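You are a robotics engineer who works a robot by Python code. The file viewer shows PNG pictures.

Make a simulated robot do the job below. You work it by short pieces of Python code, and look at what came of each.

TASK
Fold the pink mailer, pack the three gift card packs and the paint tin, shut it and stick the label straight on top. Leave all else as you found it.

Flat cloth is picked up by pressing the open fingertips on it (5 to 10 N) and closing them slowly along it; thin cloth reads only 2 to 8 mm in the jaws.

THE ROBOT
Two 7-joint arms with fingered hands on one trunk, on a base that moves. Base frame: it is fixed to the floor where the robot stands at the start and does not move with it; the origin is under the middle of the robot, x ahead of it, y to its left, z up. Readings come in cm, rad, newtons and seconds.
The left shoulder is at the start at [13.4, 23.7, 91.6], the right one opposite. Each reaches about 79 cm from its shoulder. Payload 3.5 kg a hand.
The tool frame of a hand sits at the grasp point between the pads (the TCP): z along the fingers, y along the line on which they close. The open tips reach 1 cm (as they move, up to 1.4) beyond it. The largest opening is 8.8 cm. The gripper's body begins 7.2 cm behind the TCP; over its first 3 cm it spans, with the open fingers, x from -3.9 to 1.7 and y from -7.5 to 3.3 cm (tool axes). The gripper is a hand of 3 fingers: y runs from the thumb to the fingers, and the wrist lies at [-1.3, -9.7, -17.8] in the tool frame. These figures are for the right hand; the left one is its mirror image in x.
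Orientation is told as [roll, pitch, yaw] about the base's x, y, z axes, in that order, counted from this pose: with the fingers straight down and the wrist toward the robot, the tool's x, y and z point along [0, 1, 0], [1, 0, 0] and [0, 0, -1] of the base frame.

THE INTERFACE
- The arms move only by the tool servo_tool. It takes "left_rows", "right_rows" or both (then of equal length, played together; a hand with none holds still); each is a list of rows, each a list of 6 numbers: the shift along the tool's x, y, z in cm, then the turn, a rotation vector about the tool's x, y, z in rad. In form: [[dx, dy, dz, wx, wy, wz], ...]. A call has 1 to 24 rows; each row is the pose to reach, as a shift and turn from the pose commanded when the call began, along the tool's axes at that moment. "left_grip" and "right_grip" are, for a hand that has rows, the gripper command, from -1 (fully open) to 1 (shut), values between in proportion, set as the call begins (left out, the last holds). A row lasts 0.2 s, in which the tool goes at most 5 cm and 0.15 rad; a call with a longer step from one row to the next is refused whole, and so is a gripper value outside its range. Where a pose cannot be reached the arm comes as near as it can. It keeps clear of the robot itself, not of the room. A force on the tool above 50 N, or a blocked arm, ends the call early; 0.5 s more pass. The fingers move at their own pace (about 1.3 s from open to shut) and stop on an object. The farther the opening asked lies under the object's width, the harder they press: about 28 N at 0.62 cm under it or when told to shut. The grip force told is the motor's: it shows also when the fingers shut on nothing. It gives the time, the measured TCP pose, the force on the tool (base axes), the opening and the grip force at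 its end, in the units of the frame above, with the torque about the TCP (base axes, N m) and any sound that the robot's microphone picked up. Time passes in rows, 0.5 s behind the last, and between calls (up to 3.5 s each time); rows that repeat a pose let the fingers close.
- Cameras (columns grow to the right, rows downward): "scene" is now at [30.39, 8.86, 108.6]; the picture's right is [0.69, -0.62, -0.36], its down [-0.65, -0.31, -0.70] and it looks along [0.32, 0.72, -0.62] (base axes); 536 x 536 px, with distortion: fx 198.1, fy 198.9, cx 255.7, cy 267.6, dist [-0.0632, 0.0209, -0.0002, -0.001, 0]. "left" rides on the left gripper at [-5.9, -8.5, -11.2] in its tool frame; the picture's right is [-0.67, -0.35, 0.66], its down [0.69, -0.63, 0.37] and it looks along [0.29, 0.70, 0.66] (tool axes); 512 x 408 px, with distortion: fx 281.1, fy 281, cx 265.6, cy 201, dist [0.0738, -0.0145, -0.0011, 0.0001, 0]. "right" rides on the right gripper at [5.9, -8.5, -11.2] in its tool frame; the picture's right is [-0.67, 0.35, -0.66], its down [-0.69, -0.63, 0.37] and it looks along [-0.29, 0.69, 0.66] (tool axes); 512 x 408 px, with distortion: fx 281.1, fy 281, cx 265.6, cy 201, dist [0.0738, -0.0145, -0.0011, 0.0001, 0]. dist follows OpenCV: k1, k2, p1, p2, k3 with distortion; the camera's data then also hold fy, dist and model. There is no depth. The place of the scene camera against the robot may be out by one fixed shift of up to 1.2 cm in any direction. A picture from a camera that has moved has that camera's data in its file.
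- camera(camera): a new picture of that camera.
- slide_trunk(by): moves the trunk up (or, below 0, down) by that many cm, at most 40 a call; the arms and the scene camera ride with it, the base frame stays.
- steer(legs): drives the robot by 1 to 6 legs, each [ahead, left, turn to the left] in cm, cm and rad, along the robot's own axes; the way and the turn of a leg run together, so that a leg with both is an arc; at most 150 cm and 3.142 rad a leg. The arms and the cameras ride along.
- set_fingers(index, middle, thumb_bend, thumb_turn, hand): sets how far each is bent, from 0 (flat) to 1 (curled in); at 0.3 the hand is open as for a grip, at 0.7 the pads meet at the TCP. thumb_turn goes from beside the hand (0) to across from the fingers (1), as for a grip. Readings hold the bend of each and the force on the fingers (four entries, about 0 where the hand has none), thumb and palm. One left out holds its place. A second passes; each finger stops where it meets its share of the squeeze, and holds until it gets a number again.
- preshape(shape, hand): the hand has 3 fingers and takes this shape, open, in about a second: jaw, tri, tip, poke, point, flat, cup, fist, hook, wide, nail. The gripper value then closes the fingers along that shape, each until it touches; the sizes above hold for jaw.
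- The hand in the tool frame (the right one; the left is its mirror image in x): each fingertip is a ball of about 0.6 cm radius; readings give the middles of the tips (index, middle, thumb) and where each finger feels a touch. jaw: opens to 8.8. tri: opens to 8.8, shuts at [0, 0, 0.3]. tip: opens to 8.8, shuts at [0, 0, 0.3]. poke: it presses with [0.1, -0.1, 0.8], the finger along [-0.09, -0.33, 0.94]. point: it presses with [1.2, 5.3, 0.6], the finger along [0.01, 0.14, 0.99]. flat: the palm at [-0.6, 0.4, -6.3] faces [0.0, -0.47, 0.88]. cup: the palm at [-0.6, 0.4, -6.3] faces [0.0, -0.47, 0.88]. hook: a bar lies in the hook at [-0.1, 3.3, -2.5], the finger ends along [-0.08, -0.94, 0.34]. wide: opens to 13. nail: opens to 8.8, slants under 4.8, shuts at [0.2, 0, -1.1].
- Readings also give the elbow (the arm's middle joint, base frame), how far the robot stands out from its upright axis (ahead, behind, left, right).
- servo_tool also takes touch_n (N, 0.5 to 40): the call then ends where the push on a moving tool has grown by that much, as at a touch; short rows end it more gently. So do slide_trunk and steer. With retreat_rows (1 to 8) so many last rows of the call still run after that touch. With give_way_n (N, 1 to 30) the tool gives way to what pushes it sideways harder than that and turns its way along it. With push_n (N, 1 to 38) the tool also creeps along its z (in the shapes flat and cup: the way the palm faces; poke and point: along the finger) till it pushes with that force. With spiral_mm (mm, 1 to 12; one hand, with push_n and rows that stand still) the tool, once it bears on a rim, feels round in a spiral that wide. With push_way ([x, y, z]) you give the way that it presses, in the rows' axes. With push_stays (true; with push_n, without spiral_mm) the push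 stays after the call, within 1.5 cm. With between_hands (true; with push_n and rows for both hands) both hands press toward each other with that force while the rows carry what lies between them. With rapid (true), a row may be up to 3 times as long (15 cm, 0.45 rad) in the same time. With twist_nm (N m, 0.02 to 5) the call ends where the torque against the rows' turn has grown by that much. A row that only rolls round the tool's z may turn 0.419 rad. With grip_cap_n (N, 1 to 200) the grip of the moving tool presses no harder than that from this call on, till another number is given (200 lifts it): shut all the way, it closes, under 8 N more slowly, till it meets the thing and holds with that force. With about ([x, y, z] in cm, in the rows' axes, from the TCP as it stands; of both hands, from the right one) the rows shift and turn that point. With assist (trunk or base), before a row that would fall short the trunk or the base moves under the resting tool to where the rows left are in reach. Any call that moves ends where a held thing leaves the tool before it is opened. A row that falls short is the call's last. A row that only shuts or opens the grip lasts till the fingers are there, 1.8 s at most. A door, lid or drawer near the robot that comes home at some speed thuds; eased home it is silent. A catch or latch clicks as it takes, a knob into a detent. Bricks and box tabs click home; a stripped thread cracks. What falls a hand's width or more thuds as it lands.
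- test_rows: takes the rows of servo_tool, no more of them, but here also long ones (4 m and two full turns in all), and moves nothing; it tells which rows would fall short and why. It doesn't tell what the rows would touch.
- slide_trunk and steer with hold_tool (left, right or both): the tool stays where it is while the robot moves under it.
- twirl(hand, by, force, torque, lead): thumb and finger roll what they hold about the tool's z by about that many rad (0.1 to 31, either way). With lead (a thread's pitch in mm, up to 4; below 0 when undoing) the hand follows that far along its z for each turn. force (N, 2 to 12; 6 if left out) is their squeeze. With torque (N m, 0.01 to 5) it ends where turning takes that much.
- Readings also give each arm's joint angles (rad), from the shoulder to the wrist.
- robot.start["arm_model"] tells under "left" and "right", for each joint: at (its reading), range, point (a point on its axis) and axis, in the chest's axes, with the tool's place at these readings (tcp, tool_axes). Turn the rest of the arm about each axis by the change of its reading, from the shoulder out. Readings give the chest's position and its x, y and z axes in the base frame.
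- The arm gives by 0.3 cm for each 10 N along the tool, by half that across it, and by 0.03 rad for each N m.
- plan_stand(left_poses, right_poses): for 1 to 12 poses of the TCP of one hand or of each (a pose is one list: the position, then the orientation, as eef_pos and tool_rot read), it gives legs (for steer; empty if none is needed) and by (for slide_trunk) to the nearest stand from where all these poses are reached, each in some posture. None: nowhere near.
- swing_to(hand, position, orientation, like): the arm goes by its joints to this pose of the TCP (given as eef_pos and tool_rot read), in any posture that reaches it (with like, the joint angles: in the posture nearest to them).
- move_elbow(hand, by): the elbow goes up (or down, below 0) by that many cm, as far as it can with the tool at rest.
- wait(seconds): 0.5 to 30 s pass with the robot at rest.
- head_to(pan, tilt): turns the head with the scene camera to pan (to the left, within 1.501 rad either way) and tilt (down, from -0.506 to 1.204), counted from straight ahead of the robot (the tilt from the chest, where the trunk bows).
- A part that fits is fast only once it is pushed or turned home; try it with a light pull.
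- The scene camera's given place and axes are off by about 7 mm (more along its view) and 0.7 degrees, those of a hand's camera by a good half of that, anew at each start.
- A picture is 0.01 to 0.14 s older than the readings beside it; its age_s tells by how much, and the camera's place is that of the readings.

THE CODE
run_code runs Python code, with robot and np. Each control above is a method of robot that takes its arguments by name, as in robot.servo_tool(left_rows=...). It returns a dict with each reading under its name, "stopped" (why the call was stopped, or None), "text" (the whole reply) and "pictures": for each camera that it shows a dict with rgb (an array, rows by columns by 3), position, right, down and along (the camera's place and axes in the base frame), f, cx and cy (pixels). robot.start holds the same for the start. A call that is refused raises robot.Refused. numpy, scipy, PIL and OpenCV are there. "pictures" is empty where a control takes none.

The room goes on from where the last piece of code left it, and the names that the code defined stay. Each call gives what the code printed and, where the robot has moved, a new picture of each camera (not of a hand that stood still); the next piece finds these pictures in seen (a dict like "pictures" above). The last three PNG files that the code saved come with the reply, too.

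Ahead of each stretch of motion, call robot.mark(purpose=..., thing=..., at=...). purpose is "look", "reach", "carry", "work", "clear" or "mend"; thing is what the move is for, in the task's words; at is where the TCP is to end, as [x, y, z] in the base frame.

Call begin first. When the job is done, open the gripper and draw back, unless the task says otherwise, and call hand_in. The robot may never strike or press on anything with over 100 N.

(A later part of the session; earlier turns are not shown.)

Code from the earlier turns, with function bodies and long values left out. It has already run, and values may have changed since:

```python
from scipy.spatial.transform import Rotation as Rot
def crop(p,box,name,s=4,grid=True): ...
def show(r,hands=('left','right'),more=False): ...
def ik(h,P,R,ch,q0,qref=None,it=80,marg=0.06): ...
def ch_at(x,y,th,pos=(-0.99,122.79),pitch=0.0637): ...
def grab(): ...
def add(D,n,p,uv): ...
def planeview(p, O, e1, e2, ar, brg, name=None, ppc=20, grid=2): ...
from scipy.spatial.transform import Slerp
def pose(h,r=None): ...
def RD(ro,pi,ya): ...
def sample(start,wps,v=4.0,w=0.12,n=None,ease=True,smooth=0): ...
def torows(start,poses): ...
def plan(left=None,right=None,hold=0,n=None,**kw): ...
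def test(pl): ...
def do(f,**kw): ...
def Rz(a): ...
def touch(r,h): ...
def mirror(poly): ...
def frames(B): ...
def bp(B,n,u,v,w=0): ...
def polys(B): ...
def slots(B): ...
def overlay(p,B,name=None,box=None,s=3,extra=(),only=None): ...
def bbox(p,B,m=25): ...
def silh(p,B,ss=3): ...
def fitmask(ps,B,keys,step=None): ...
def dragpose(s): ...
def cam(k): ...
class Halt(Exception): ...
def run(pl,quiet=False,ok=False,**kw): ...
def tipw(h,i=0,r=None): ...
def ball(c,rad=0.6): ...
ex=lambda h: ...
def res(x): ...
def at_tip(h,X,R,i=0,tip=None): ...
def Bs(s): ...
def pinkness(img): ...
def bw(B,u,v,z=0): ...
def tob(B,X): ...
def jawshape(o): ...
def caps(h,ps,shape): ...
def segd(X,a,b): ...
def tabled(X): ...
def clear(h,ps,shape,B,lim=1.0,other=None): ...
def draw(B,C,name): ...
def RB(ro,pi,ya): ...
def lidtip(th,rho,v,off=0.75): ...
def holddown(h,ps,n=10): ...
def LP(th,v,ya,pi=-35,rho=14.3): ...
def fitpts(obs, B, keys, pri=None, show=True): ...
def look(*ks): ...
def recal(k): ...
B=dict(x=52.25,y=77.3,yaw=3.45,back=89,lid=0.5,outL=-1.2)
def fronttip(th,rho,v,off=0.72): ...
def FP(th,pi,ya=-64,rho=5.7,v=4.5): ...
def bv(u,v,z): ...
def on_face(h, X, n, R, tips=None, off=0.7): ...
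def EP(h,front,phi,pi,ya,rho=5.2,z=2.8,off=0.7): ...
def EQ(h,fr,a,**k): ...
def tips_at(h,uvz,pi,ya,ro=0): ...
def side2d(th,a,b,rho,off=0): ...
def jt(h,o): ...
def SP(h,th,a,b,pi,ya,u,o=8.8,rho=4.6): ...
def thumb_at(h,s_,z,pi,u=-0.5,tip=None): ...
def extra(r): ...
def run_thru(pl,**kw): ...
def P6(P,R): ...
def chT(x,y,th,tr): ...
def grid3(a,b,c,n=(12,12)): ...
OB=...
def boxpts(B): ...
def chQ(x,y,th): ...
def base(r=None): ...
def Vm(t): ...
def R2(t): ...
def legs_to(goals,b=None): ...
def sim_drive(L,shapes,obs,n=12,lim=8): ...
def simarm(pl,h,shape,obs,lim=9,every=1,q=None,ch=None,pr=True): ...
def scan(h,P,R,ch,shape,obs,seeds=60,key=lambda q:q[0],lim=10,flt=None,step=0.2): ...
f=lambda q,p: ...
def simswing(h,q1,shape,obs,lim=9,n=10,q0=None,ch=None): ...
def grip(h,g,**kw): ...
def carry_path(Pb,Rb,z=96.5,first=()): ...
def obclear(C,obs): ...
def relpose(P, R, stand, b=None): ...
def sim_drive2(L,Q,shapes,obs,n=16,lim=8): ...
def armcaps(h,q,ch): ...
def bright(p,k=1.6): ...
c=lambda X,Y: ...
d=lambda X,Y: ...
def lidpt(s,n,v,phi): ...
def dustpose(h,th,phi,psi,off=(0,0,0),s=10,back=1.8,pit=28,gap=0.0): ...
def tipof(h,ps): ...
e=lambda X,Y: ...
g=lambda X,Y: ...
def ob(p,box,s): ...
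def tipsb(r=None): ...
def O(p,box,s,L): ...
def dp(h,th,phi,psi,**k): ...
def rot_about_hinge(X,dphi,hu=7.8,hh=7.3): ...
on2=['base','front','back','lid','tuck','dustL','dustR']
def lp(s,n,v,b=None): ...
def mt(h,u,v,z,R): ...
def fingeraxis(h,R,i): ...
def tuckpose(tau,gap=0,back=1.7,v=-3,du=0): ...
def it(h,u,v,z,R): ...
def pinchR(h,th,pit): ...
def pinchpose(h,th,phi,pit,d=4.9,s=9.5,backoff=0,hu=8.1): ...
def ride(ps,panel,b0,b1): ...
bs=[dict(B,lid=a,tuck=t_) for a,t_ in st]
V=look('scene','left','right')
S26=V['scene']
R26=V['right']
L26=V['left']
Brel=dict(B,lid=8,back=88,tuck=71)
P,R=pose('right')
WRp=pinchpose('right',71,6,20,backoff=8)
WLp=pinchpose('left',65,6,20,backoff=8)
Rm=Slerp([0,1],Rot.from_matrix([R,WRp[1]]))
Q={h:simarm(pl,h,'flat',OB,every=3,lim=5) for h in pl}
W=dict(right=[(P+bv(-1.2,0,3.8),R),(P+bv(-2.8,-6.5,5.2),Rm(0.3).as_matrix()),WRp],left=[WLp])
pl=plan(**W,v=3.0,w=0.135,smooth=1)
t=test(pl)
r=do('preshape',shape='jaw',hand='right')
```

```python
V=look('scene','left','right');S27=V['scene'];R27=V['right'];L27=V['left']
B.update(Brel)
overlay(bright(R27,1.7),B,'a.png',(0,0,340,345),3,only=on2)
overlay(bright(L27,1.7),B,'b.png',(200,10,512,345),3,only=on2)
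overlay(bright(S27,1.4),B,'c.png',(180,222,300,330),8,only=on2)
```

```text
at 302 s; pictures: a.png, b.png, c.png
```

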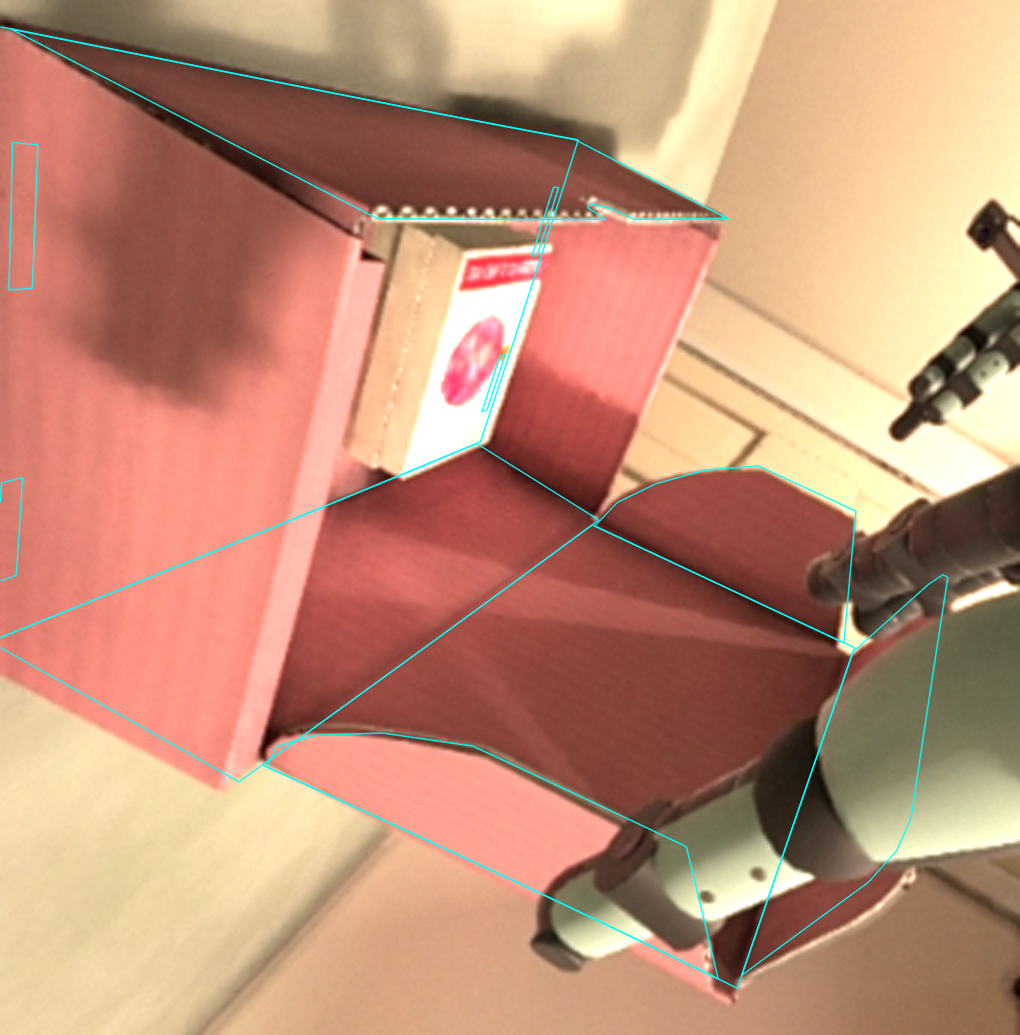

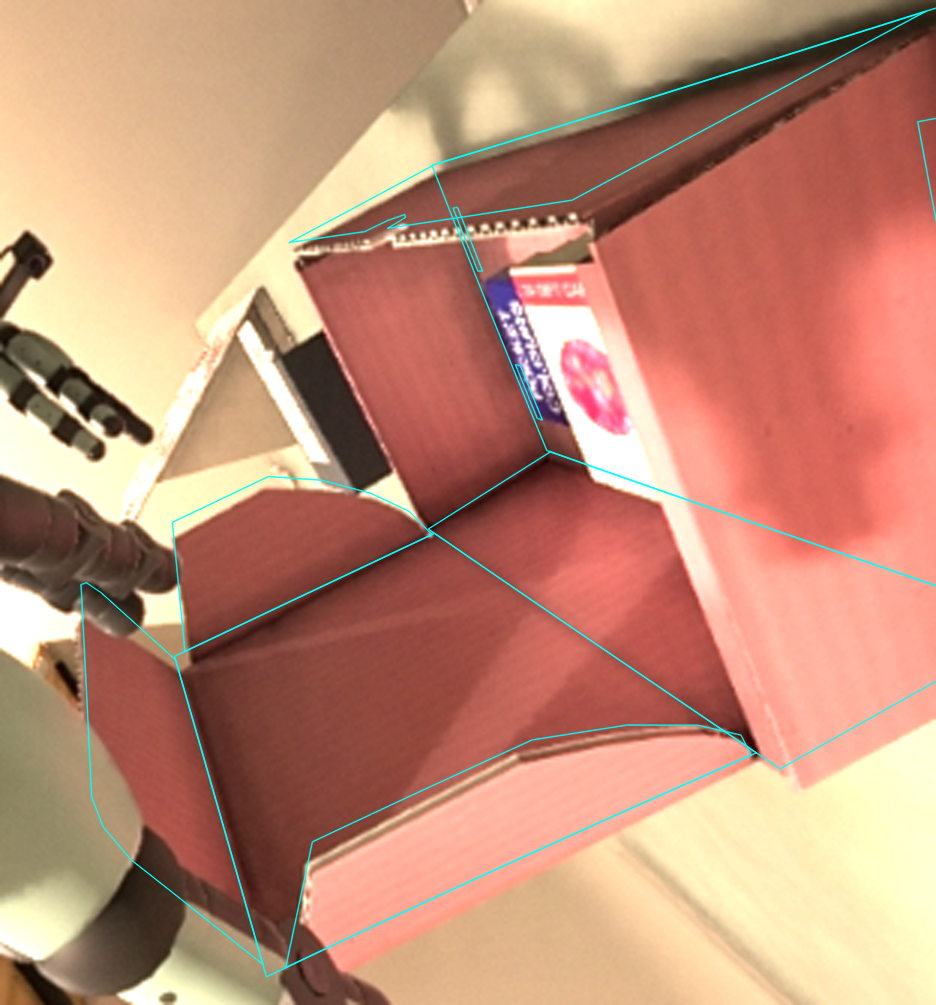

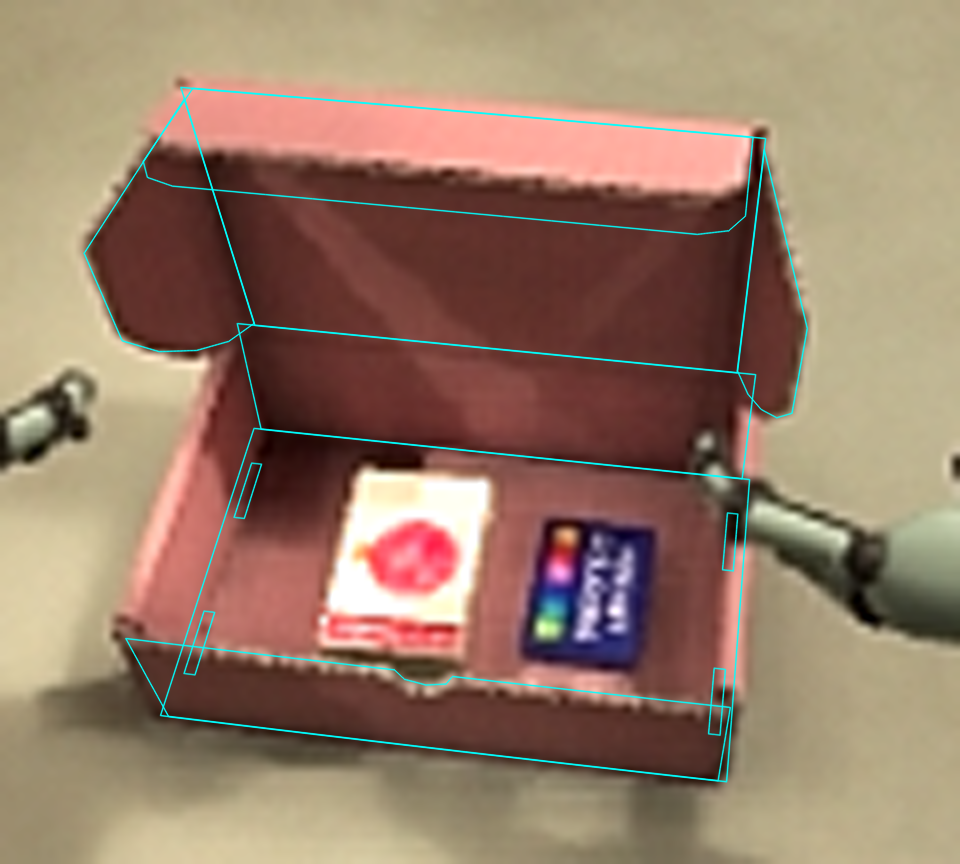

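```python
B.update(tuck=60,x=61.5,lid=7.5)
pl=plan(right=[pinchpose('right',70,5.5,20,d=4.8)],left=[pinchpose('left',65,5.5,20,d=4.75)],v=1.8)
for a_,c_ in zip(pl['left'],pl['right']): print(clear('left',a_,3.6,B,0.8),clear('right',c_,3.6,B,0.8))
t=test(pl);assert 'every row' in t['text']
r=run(pl,left_grip=0.2,right_grip=0.2)
r=do('servo_tool',right_rows=[[0]*6],left_rows=[[0]*6],right_grip=1,left_grip=1,grip_cap_n=11);show(r,more=True)
```

```text
[] []
[] []
[] []
[] []
[] []
[] []
6 rows: every row is in reach
left fingertips at the last pose, as now bent (base frame): [[63.5, 64.2, 96.3], [63.9, 63.8, 97.6], [68.8, 72.6, 96.9]]
right fingertips at the last pose, as now bent (base frame): [[61.5, 47.9, 96.1], [62.0, 48.2, 97.3], [63.6, 38.9, 95.7]]
t 304.6 stopped None
left pos [65.97, 68.42, 96.84] rot [1.223, 0.002, -2.129] F [-0.1, -0.6, 0.2] open 3.55 gf 0.1 ff [0.0, 0.0, 0.0, 0.0, 0.0, 0.0]
   q [1.527, 1.145, -2.11, 1.627, 0.635, 0.829, -1.007] elbow [40.15, 95.68, 125.11] tips [[-0.47, 2.29, 0.24], [0.86, 2.36, 0.32], [0.02, -2.45, 0.21]] T [0.0, -0.05, -0.04]
right pos [62.56, 43.09, 96.69] rot [-1.226, 0.009, 1.798] F [0.1, 0.1, -0.1] open 3.53 gf 0.1 ff [0.0, 0.0, 0.1, 0.0, 0.0, 0.0]
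   q [1.121, 1.075, -1.524, 2.012, -0.611, -0.405, 0.756] elbow [37.78, 6.4, 116.62] tips [[0.5, 2.3, 0.33], [-0.82, 2.42, 0.29], [0.05, -2.4, 0.37]] T [0.01, 0.02, 0.02]
  | left joints allow a turn about the tool's z of: [5.061, -6.283] | right joints allow a turn about the tool's z of: [2.618, -1.92]
   miss left [0.023 0.19  0.226] 0.1
   miss right [-0.1    0.096  0.096] 0.6
t 307.0 stopped None
left pos [66.0, 68.39, 96.83] rot [1.223, 0.002, -2.129] F [0.2, 0.2, -0.4] open 0.0 gf 11.5 ff [6.7, 4.6, 0.0, 0.1, 10.7, 0.1]
   q [1.527, 1.143, -2.11, 1.625, 0.635, 0.829, -1.007] elbow [40.15, 95.68, 125.11] tips [[-0.48, 0.09, 0.32], [0.98, 0.24, 0.21], [-0.07, -0.91, 0.31]] T [0.04, 0.0, -0.02]
right pos [62.56, 43.08, 96.69] rot [-1.226, 0.007, 1.798] F [0.4, 0.3, -0.7] open 0.0 gf 11.2 ff [8.9, 2.0, 0.1, 0.0, 11.1, 0.0]
   q [1.121, 1.075, -1.522, 2.012, -0.611, -0.403, 0.757] elbow [37.78, 6.4, 116.62] tips [[0.5, 0.38, 0.43], [-0.87, 0.56, 0.27], [0.02, -0.7, 0.29]] T [0.06, 0.02, 0.01]
  | left joints allow a turn about the tool's z of: [5.061, -6.283] | right joints allow a turn about the tool's z of: [2.618, -1.92]
at 307 s; pictures: scene, right, left
```

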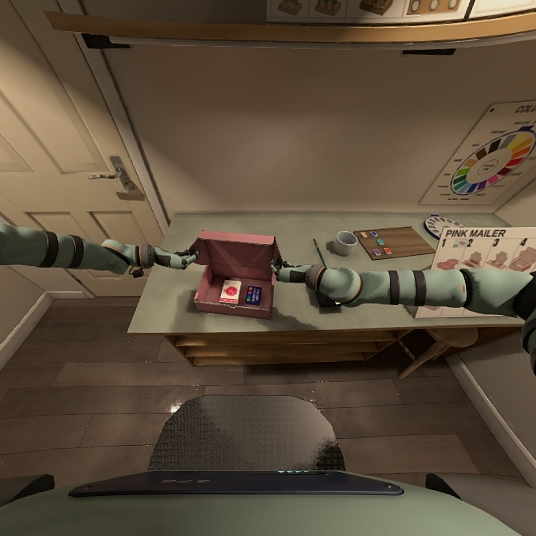

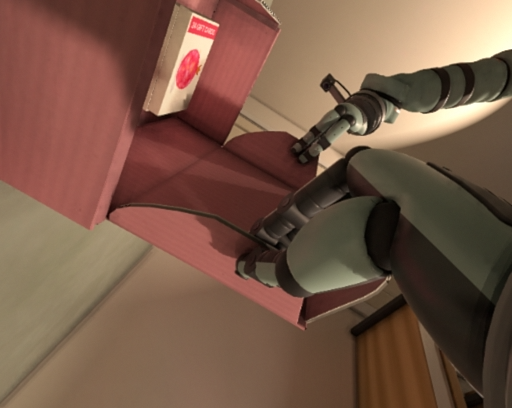

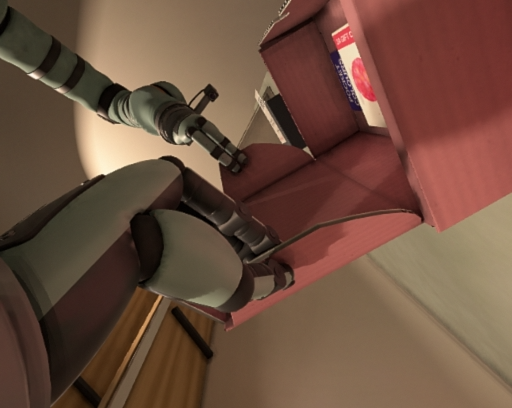

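```python
def pp(h,k,phi,pit):
    th0,th1,d=(70,100,4.8) if h=='right' else (65,102.5,4.75)
    th=th0+(th1-th0)*k;P,R=pinchpose(h,th,phi,pit,d=d)
    return (P,pinchR(h,th0+(98-th0)*k,pit))
seq=[(0.1,5.5,20),(0.3,5,20),(0.5,5,20),(0.7,5,20),(0.88,5.5,20),(1,7,19.5),(1,11,18),(1,17,15.5),(1,23,13),(1,29,10.5),(1,35,8),(1,40,5.5),(1,44,3.5),(1,46,3)]
pl={h:[pp(h,*s) for s in seq] for h in ('left','right')}
bb=dict(B,lid=48,dustL=99,dustR=99)
for h in pl: print([c for c in clear(h,pl[h][-1],0.2,bb,1.5) if 'dust' not in c[1]])
t=test(pl);assert 'every row' in t['text']
robot.mark(purpose='work',thing='pink mailer',at=[float(v) for v in pl['right'][-1][0]])
r=run(pl)
```

```text
[]
[]
14 rows: every row is in reach
left fingertips at the last pose, as now bent (base frame): [[61.1, 65.7, 90.4], [61.2, 65.5, 91.9], [61.1, 66.7, 90.9]]
right fingertips at the last pose, as now bent (base frame): [[58.8, 46.3, 90.2], [58.8, 46.5, 91.6], [58.5, 45.4, 90.7]]
t 310.2 stopped None
left pos [60.81, 65.81, 90.91] rot [1.521, 0.003, -1.553] F [-1.0, 1.6, 0.9] open 0.0 gf 11.1 ff [6.4, 3.3, 0.0, 0.1, 11.1, 0.0]
   q [0.962, 1.012, -1.745, 1.925, 1.649, 1.089, -2.609] elbow [36.66, 96.03, 112.15] tips [[-0.24, 0.19, 0.36], [0.99, 0.06, 0.31], [0.22, -0.91, 0.15]] T [-0.01, -0.06, -0.01]
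right pos [58.24, 46.01, 90.86] rot [-1.519, -0.005, 1.311] F [-0.8, -2.5, 3.8] open 0.0 gf 11.2 ff [9.8, 1.2, 0.0, 0.1, 12.8, 0.0]
   q [0.908, 0.644, -1.662, 1.916, -0.429, -1.504, 0.838] elbow [38.48, 15.13, 105.27] tips [[0.91, 0.25, 0.36], [-0.89, 0.42, 0.22], [0.12, -0.64, 0.31]] T [0.09, -0.11, 0.01]
  | left joints allow a turn about the tool's z of: [0.349, -5.236] | right joints allow a turn about the tool's z of: [1.92, -3.142]
   miss left [0.054 0.004 0.077] 0.2
   miss right [-0.038 -0.012  0.091] 0.3
at 310 s; pictures: scene, right, left
```

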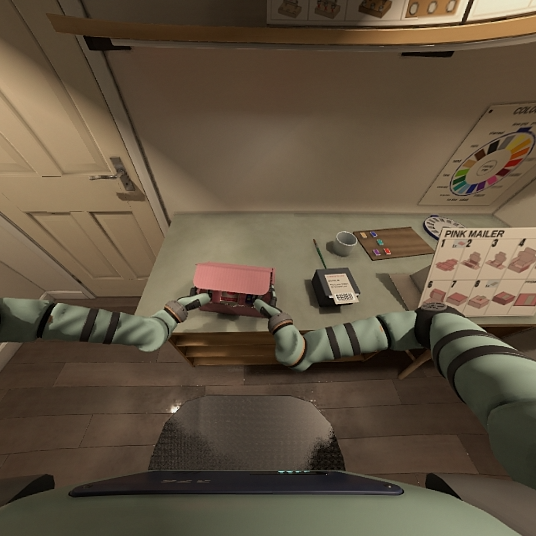

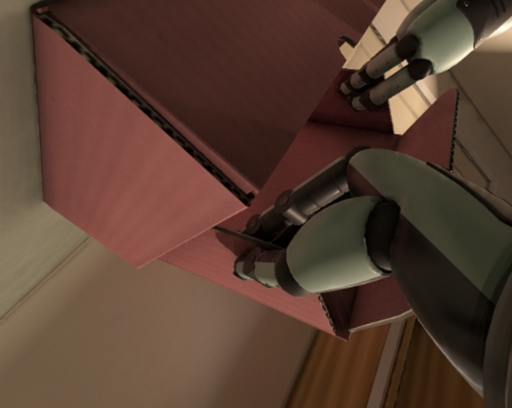

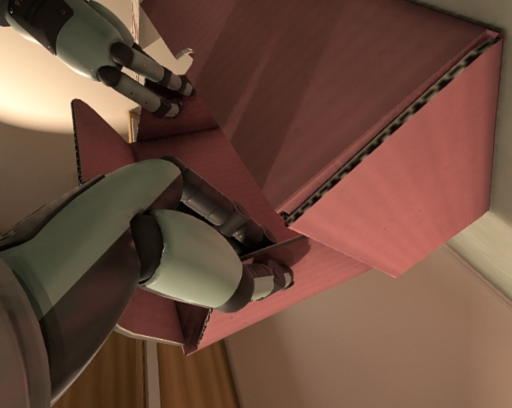

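```python
V=grab();S28=V['scene'];R28=V['right'];L28=V['left']
bb=dict(B,back=90,lid=46,dustL=99,dustR=99)
overlay(bright(R28,1.8),bb,'a.png',(20,0,480,350),2.3,only=on2+['outR'])
overlay(bright(L28,1.8),bb,'b.png',(60,0,512,365),2.3,only=on2+['outL'])
overlay(bright(S28,1.4),bb,'c.png',(180,245,300,335),8,only=on2)
```

```text
at 310 s; pictures: a.png, b.png, c.png
```

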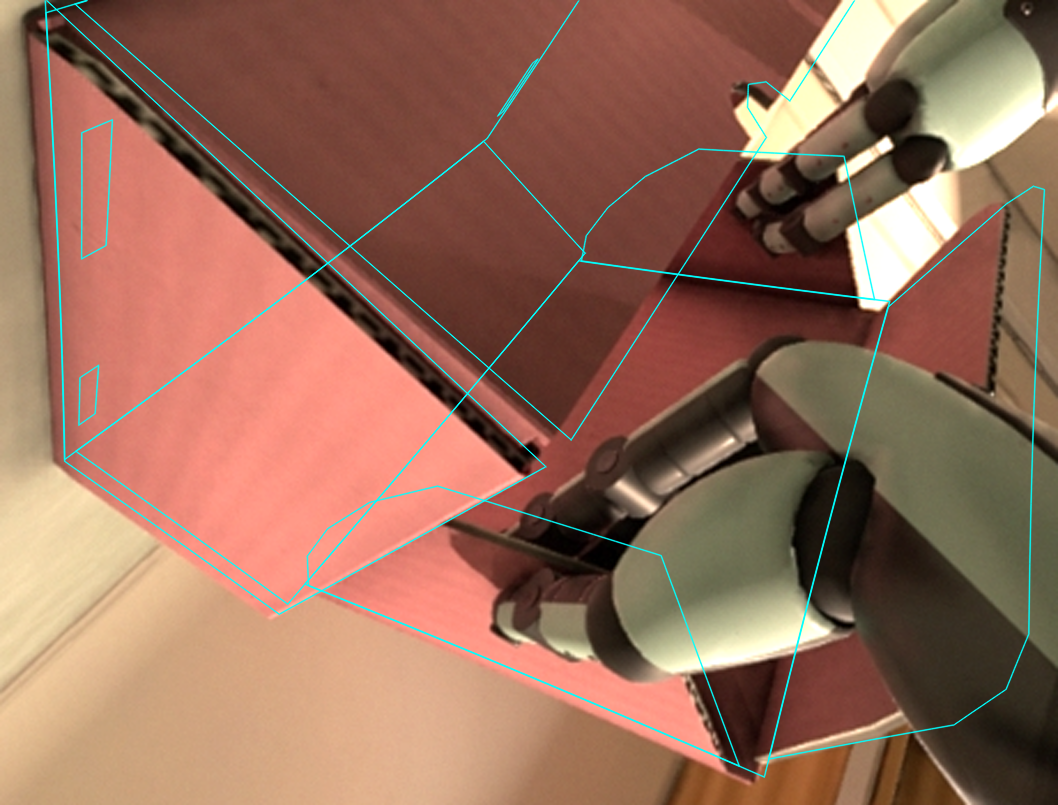

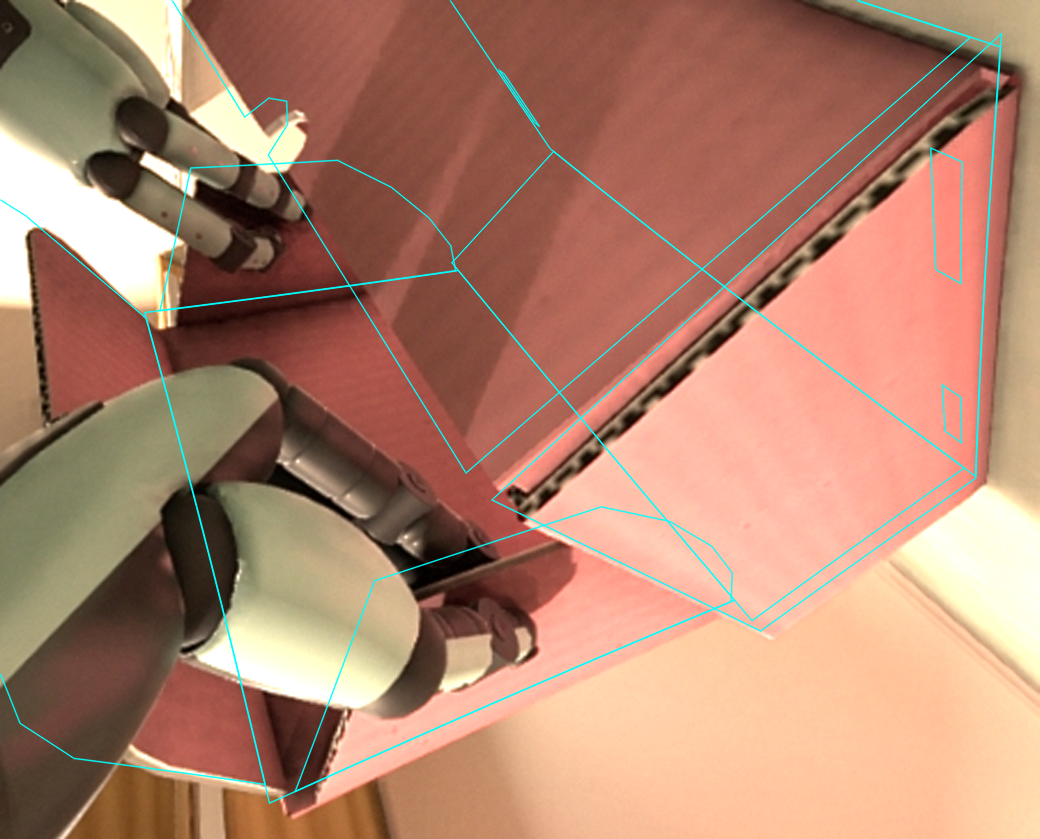

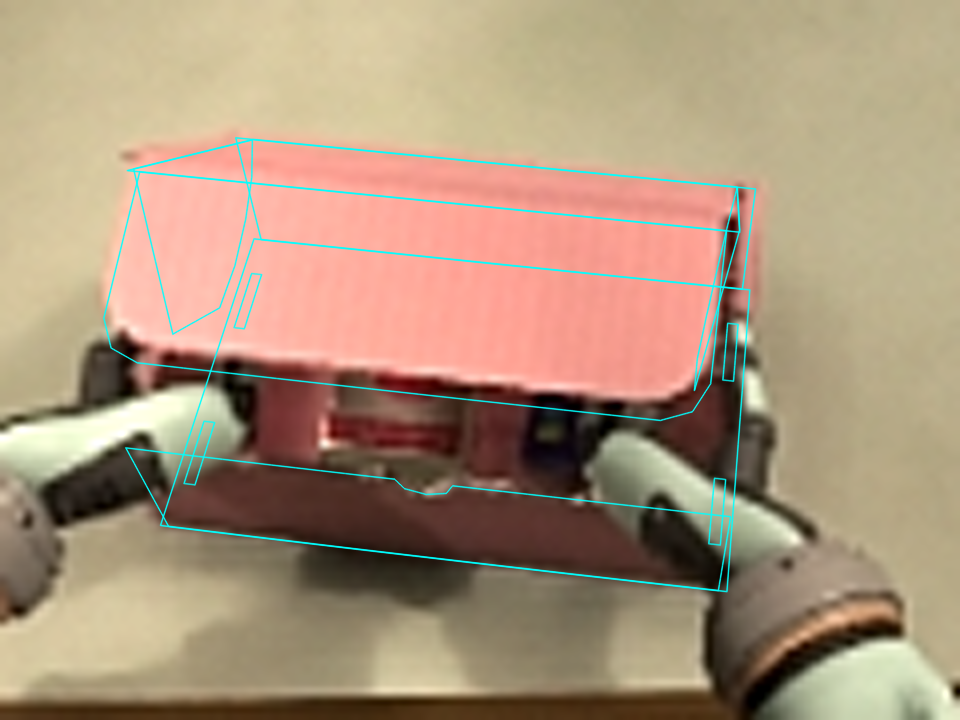

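```python
B.update(x=61.75,y=55.75,back=89,lid=44,dustL=88,dustR=88,tuck=65,front=87)
def balls(h,o=0.3):
    m=1 if h=='right' else -1
    return np.array([[0.5*m,0.6+o/2,0.3],[-0.9*m,0.6+o/2,0.3],[0,-0.7-o/2,0.3]])
def cluster_on(h,R,panel,b,uu,v,gap=0.0):
    Rp,tp=frames(b)[panel];no=-Rp[:,2]
    Bl=balls(h)@R.T;c=Bl.mean(0);d=((Bl-c)@no).min()
    X=Rp@np.array([uu,v,0])+tp+no*(0.69+gap-d)
    return (X-c,R)
def RLp(): return Rz(B['yaw'])@Rot.from_euler('y',6,degrees=True).as_matrix()@RD(0,0,-90)
def RRp(): return pinchR('right',90,45)
print(np.round(RLp()@[1.3,-9.7,-17.8],1))
HL=cluster_on('left',RLp(),'lid',B,14.9+7.5,1,gap=1.6);HR=cluster_on('right',RRp(),'tuck',dict(B,lid=50),29.8+3.5,0,gap=3.2)
PL_,RL_=pose('left');PR_,RR_=pose('right')
sl_=Slerp([0,1],Rot.from_matrix([RL_,HL[1]]));sr_=Slerp([0,1],Rot.from_matrix([RR_,HR[1]]))
W=dict(left=[(PL_-3.5*RL_[:,2]+bv(0,0.7,0.2),RL_),(bw(B,-6,17.5,13),sl_(0.2).as_matrix()),(bw(B,-1,16,21),sl_(0.62).as_matrix()),(bw(B,4.3,7,19),sl_(0.95).as_matrix()),HL],
       right=[(PR_-3.5*RR_[:,2]+bv(0,-0.7,0.2),RR_),(bw(B,-12,-10,11.8),sr_(0.15).as_matrix()),(bw(B,-13.5,-6,17.5),sr_(0.6).as_matrix()),HR])
pl=plan(**W,v=3.4,w=0.135,smooth=1)
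for a_,c_ in zip(pl['left'],pl['right']): print(np.round(tob(B,a_[0]),1),np.round(tob(B,c_[0]),1),clear('left',a_,3.4,B,0.8),clear('right',c_,3.4,B,0.8,other=caps('left',a_,3.4)))
Q={h:simarm(pl,h,3.4,OB,every=3,lim=5) for h in pl};t=test(pl)
for ph,ta in ((45,65),(52,75),(58,104),(69,104)):
    b_=dict(B,lid=ph+1,tuck=ta);a_=cluster_on('left',RLp(),'lid',b_,22.4,1);c_=cluster_on('right',RRp(),'tuck',b_,33.3,0)
    print(ph,ta,np.round(tob(B,bp(b_,'tuck',36.6,0)),1),clear('left',a_,0.3,b_,1.0),clear('right',c_,0.3,b_,1.0,other=caps('left',a_,0.3)))
    simarm({'right':[c_]},'right',0.3,OB,q=Q['right'],lim=5);simarm({'left':[a_]},'left',0.3,OB,q=Q['left'],lim=5)
```

```text
[ 4.3  9.2 17.6]
[-3.9 10.3 10.9] [ -3.4 -10.2  10.7] [] [('thumb2', 'dustR', 0.8)]
[-5.2 11.8 11.4] [ -4.9 -10.2  10.9] [] []
[-5.8 14.4 12.2] [ -6.6 -10.2  11.1] [('idx2', 'dustL', 0.6), ('mid2', 'dustL', 0.7)] []
[-5.7 16.6 13.1] [ -8.3 -10.2  11.3] [] []
[-5.1 17.2 14.5] [-10.  -10.1  11.5] [] []
[-4.1 16.9 16. ] [-11.5  -9.9  12. ] [] []
[-3.2 16.6 17.5] [-12.2  -9.3  12.8] [] []
[-2.2 16.4 19.1] [-12.6  -8.5  14. ] [] []
[-1.2 15.7 20.2] [-12.9  -7.7  15.1] [] []
[-0.  14.2 20.5] [-13.2  -6.8  16.3] [] []
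[ 1.3 12.2 20.2] [-13.2  -5.9  17.3] [] []
[ 2.5 10.  19.7] [-12.4  -4.7  17.9] [] []
[ 3.6  7.7 18.9] [-11.4  -3.4  18.4] [] []
[ 4.3  5.2 17.7] [-10.3  -2.1  18.8] [] []
[ 4.4  2.9 16.1] [-9.3 -1.  19.2] [] []
[ 4.5  1.2 14.9] [-8.7 -0.2 19.5] [] []
0 [59.2 66.4 91.2] err 0.0 q [ 0.94  1.04 -1.75  1.96  1.62  1.11 -2.62] elb [ 36.  97. 112.] {}
3 [58.1 72.9 93.4] err 0.0 q [ 1.14  1.36 -1.86  2.14  1.87  0.73 -2.29] elb [ 33. 101. 121.] {}
6 [60.6 72.7 97.8] err 0.0 q [ 1.64  1.39 -2.07  2.09  2.52  0.16 -2.1 ] elb [ 34.  99. 129.] {}
9 [ 63.5  69.9 100.8] err 0.0 q [ 1.9   1.18 -2.15  1.79  2.8  -0.43 -1.61] elb [ 39.  94. 134.] {}
12 [66.3 63.  99.2] err 0.0 q [ 1.62  0.85 -1.72  1.25  2.8  -1.11 -1.04] elb [ 45.  87. 126.] {}
15 [66.4 56.4 95.2] err 0.0 q [ 1.52  0.57 -1.61  0.96  2.8  -1.27 -0.92] elb [ 47.  80. 121.] {}
0 [57.2 46.1 91. ] err 0.0 q [ 0.89  0.64 -1.66  1.94 -0.43 -1.53  0.83] elb [ 38.  15. 105.] {}
3 [52.3 46.6 91.6] err 0.0 q [ 0.82  0.64 -1.67  2.08 -0.39 -1.63  0.76] elb [ 37.  14. 103.] {}
6 [48.5 48.  93.1] err 0.0 q [ 0.78  0.62 -1.63  2.24 -0.25 -1.69  0.67] elb [ 36.  15. 102.] {}
9 [47.8 50.6 96.6] err 0.0 q [ 0.82  0.58 -1.45  2.38  0.12 -1.73  0.58] elb [ 37.  16. 103.] {}
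12 [50.1 53.7 98.7] err 0.0 q [ 0.92  0.52 -1.26  2.32  0.5  -1.68  0.53] elb [ 40.  19. 105.] {}
15 [53.1 56.6 99.8] err 0.0 q [ 1.04  0.49 -1.15  2.17  0.75 -1.54  0.48] elb [ 42.  20. 108.] {}
16 rows: every row is in reach
left fingertips at the last pose, as now bent (base frame): [[66.1, 56.3, 94.9], [67.4, 56.2, 94.7], [66.6, 57.3, 94.9]]
right fingertips at the last pose, as now bent (base frame): [[52.9, 57.0, 98.7], [54.1, 57.0, 100.1], [53.3, 56.0, 99.3]]
45 65 [-9.2 -0.  15.5] [('idx2', 'lid', 0.1), ('mid2', 'lid', 0.9), ('thumb2', 'lid', 0.3)] [('idx2', 'tuck', 0.1), ('mid2', 'tuck', 0.6), ('thumb2', 'tuck', 0.3)]
0 [55.1 56.3 97.9] err 0.0 q [ 1.03  0.51 -1.17  2.1   0.69 -1.42  0.42] elb [ 42.  20. 107.] {}
0 [65.  56.6 93.9] err 0.0 q [ 1.51  0.61 -1.63  1.05  2.76 -1.19 -0.92] elb [ 47.  82. 121.] {}
52 75 [-9.4 -0.  12.4] [('idx2', 'lid', 0.1), ('mid2', 'lid', 0.8), ('thumb2', 'lid', 0.3)] [('idx2', 'tuck', 0.1), ('mid2', 'tuck', 0.2), ('thumb2', 'tuck', 0.2)]
0 [54.2 56.5 95.4] err 0.0 q [ 0.98  0.5  -1.21  2.08  0.6  -1.39  0.42] elb [ 41.  20. 106.] {}
0 [64.2 56.7 93.3] err 0.0 q [ 1.5   0.63 -1.64  1.1   2.74 -1.15 -0.93] elb [ 47.  82. 121.] {}
58 104 [-7.   0.   8.7] [('idx2', 'lid', 0.2), ('mid2', 'lid', 0.7), ('thumb2', 'lid', 0.3)] [('idx2', 'tuck', 0.7), ('mid2', 'tuck', 0.0), ('thumb2', 'tuck', 0.5)]
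0 [54.5 56.4 92.6] err 0.0 q [ 0.94  0.49 -1.25  2.02  0.51 -1.3   0.4 ] elb [ 40.  20. 105.] {}
0 [63.7 56.7 92.7] err 0.0 q [ 1.49  0.64 -1.64  1.13  2.72 -1.12 -0.93] elb [ 47.  82. 121.] {}
69 104 [-7.  -0.   5.9] [('idx2', 'lid', 0.2), ('mid2', 'lid', 0.4), ('thumb2', 'lid', 0.2)] [('idx2', 'tuck', 0.9), ('mid2', 'tuck', 0.0), ('thumb2', 'tuck', 0.6)]
0 [53.7 56.5 89.7] err 0.0 q [ 0.88  0.47 -1.29  1.98  0.42 -1.25  0.41] elb [ 39.  20. 103.] {}
0 [62.8 56.8 91.3] err 0.0 q [ 1.47  0.65 -1.65  1.17  2.7  -1.08 -0.94] elb [ 47.  83. 120.] {}
at 310 s; pictures: scene
```

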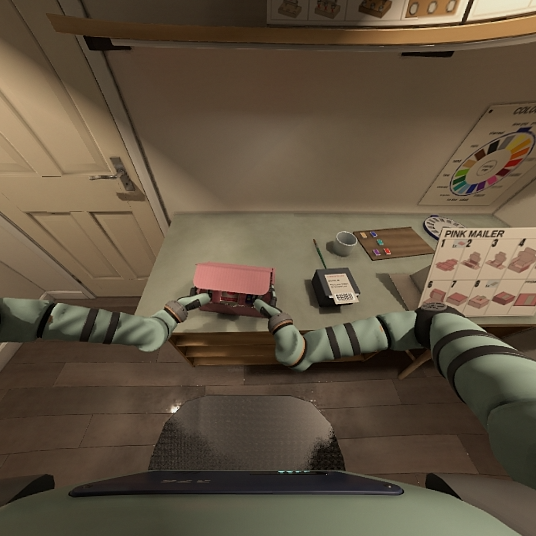

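```python
robot.mark(purpose='clear',thing='pink mailer',at=[float(v) for v in PR_-4.5*RR_[:,2]])
r=do('servo_tool',right_rows=[[0]*6],left_rows=[[0]*6],right_grip=0.22,left_grip=0.22);show(r)
V=look('scene','left','right');S29=V['scene'];R29=V['right'];L29=V['left']
overlay(bright(R29,1.8),B,'a.png',(20,0,480,380),2.3,only=on2+['outR'])
overlay(bright(L29,1.8),B,'b.png',(40,0,512,385),2.3,only=on2+['outL'])
overlay(bright(S29,1.4),B,'c.png',(180,245,300,335),8,only=on2)
```

```text
t 311.7 stopped None
left pos [60.86, 65.82, 90.82] rot [1.517, 0.004, -1.552] F [-0.2, 0.3, -0.4] open 3.59 gf 0.1 ff [0.1, 0.1, 0.1, 0.0, 0.1, 0.0]
right pos [58.27, 46.09, 90.84] rot [-1.515, -0.002, 1.315] F [-0.6, 0.5, -0.3] open 3.3 gf 0.1 ff [0.1, 0.0, 0.0, 0.1, 0.1, 0.0]
  | left joints allow a turn about the tool's z of: [0.349, -5.236] | right joints allow a turn about the tool's z of: [1.92, -3.142]
at 312 s; pictures: scene, right, left, a.png, b.png, c.png
```

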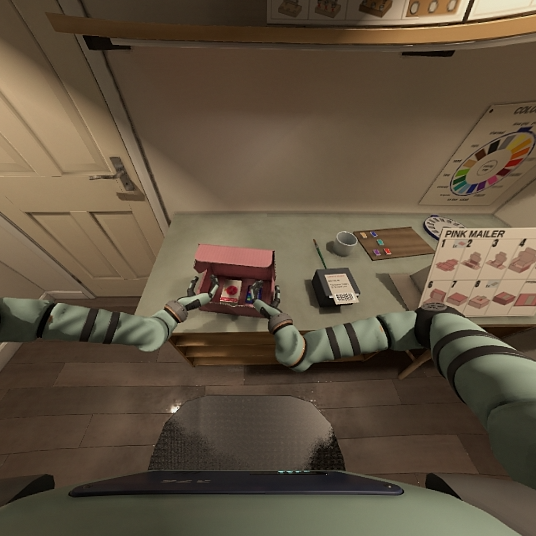

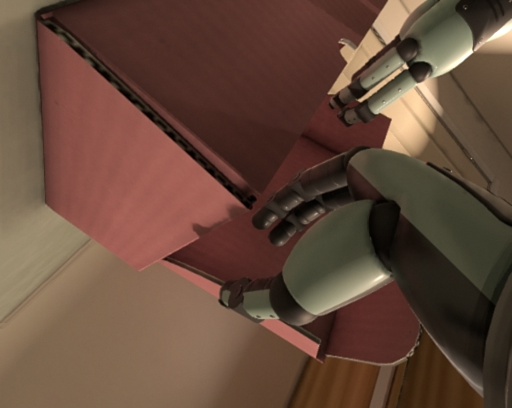

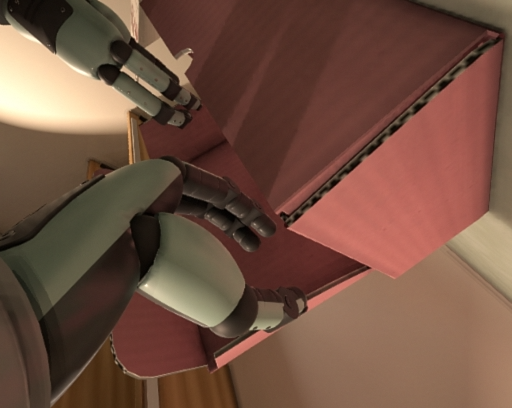

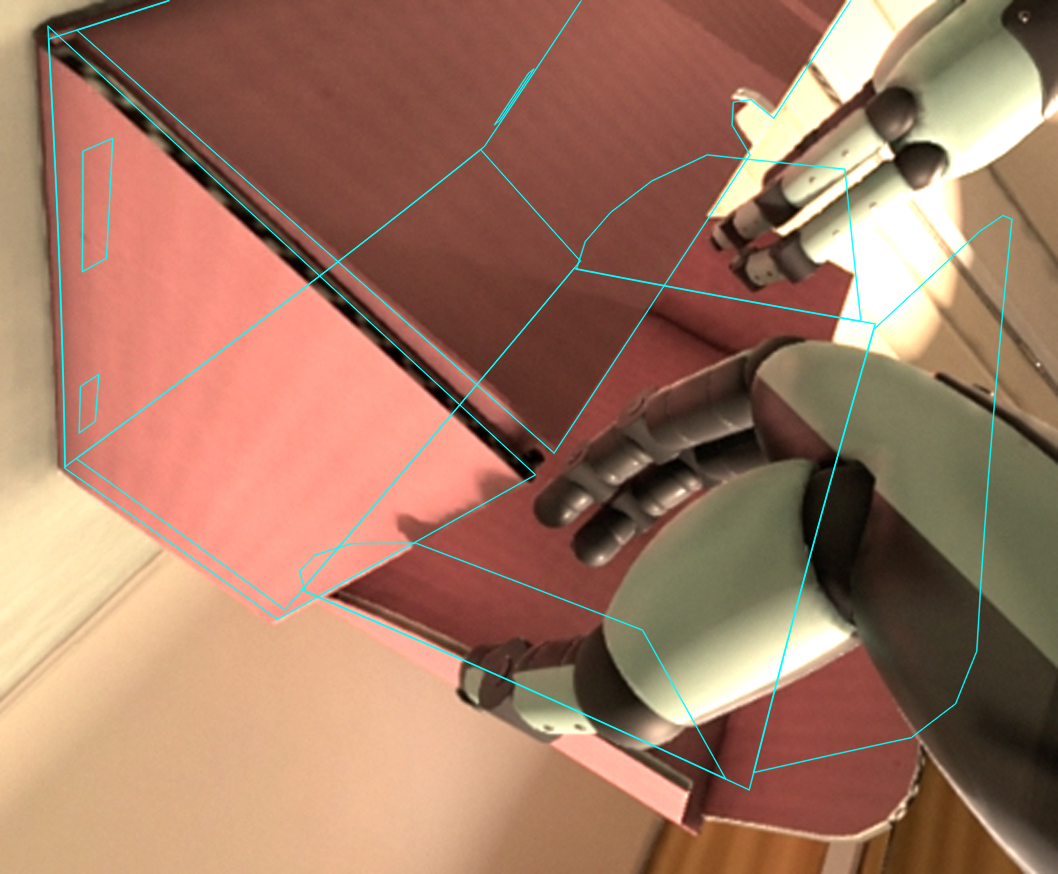

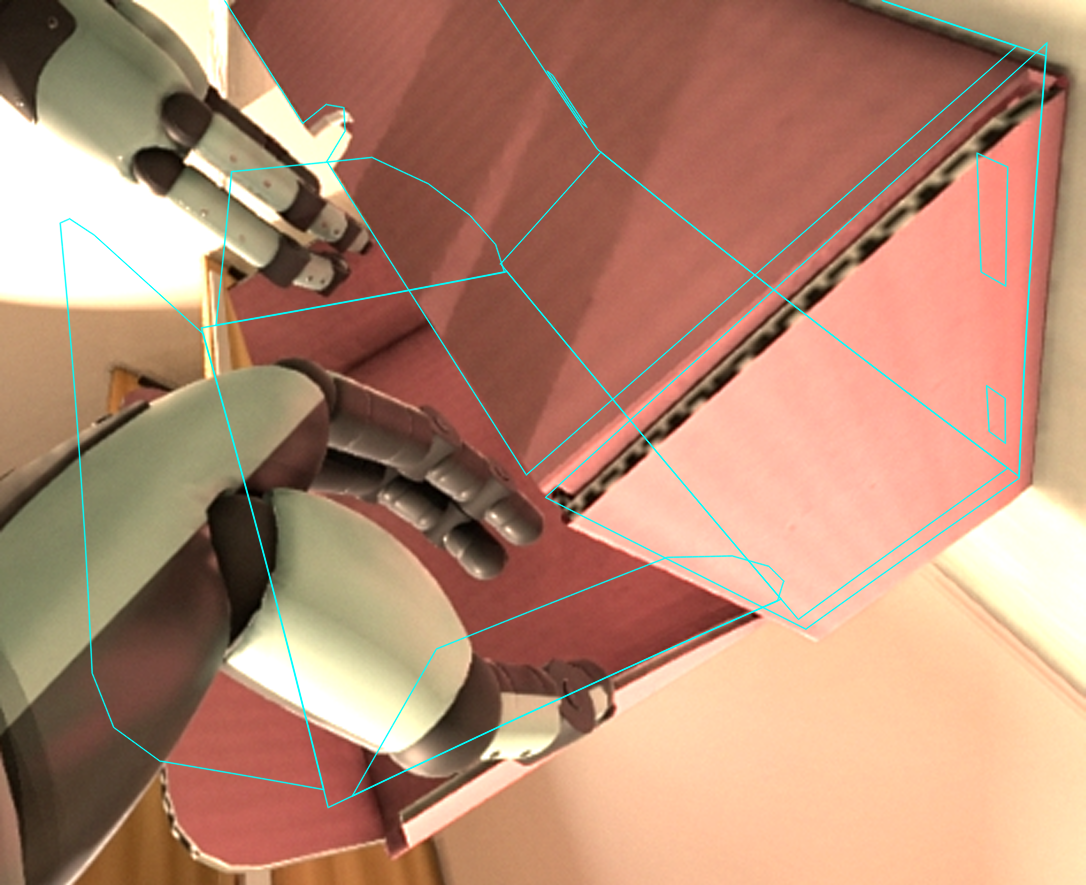

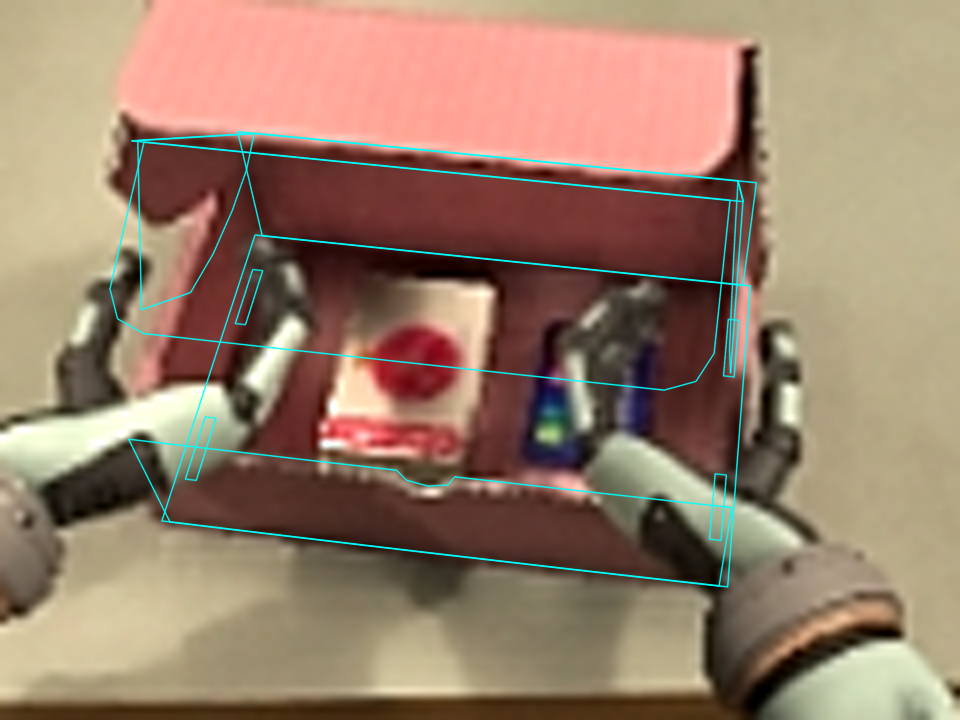

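```python
obsv=O(R29,(20,0),2.3,[(688,786,'dustR',(26.9,-17.05)),(698,833,'lid',(29.75,-10.9)),(276,622,'outR',(7.78,-19.15)),(527,478,'outR',(-7.82,-19.15)),(58,468,'base',(7.78,-11.95)),(852,272,'dustL',(26.9,17.05)),(905,815,'tuck',(36.35,-9.5))])+\
 O(L29,(40,0),2.3,[(402,819,'dustL',(26.9,17.05)),(396,858,'lid',(29.75,10.9)),(815,638,'outL',(7.78,19.15)),(569,523,'outL',(-7.82,19.15)),(1031,486,'base',(7.78,11.95)),(228,288,'dustR',(26.9,-17.05)),(180,832,'tuck',(36.35,9.5))])+\
 O(S29,(180,245),8,[(750,45,'lid',(29.8,-10.85)),(430,148,'tuck',(36.6,0)),(430,492,'front',(-13.9,0)),(108,178,'dustL',(26.9,17.05))])
B1=fitpts(obsv,dict(B,lid=25,dustL=81,dustR=81),['x','y','yaw','back','lid','dustL','dustR','tuck','front'],pri={'back':3,'front':2})
overlay(bright(R29,1.8),B1,'a.png',(120,200,440,380),3.3,only=on2+['outR','inR'])
overlay(bright(L29,1.8),B1,'b.png',(100,200,420,385),3.3,only=on2+['outL','inL'])
crop(bright(S29,1.6),(185,238,290,325),'c.png',s=10)
```

```text
{'x': 62.21, 'y': 55.83, 'yaw': -7.29, 'back': 92.34, 'lid': 19.02, 'outL': 90, 'front': 84.98, 'efL': 90, 'ebL': 90, 'strL': 90, 'inL': 90, 'efR': 90, 'ebR': 90, 'outR': 90, 'strR': 90, 'inR': 90, 'dustL': 78.79, 'dustR': 79.48, 'tuck': 66.9} 
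 resid [-0.7 -0.5 -1.9 -0.3  0.  -1.1 -0.  -1.3  1.8  1.2  0.   1.1 -1.2 -0.5 -0.1  0.  -1.1 -1.2 -1.1 -1.5  0.3 -2.1 -1.9  0.4 -1.6 -1.9 -0.7  3.8  1.6 -0.7 -3.9
  1.  -1.1 -2.1 -0.2 -1.1]
at 312 s; pictures: a.png, b.png, c.png
```

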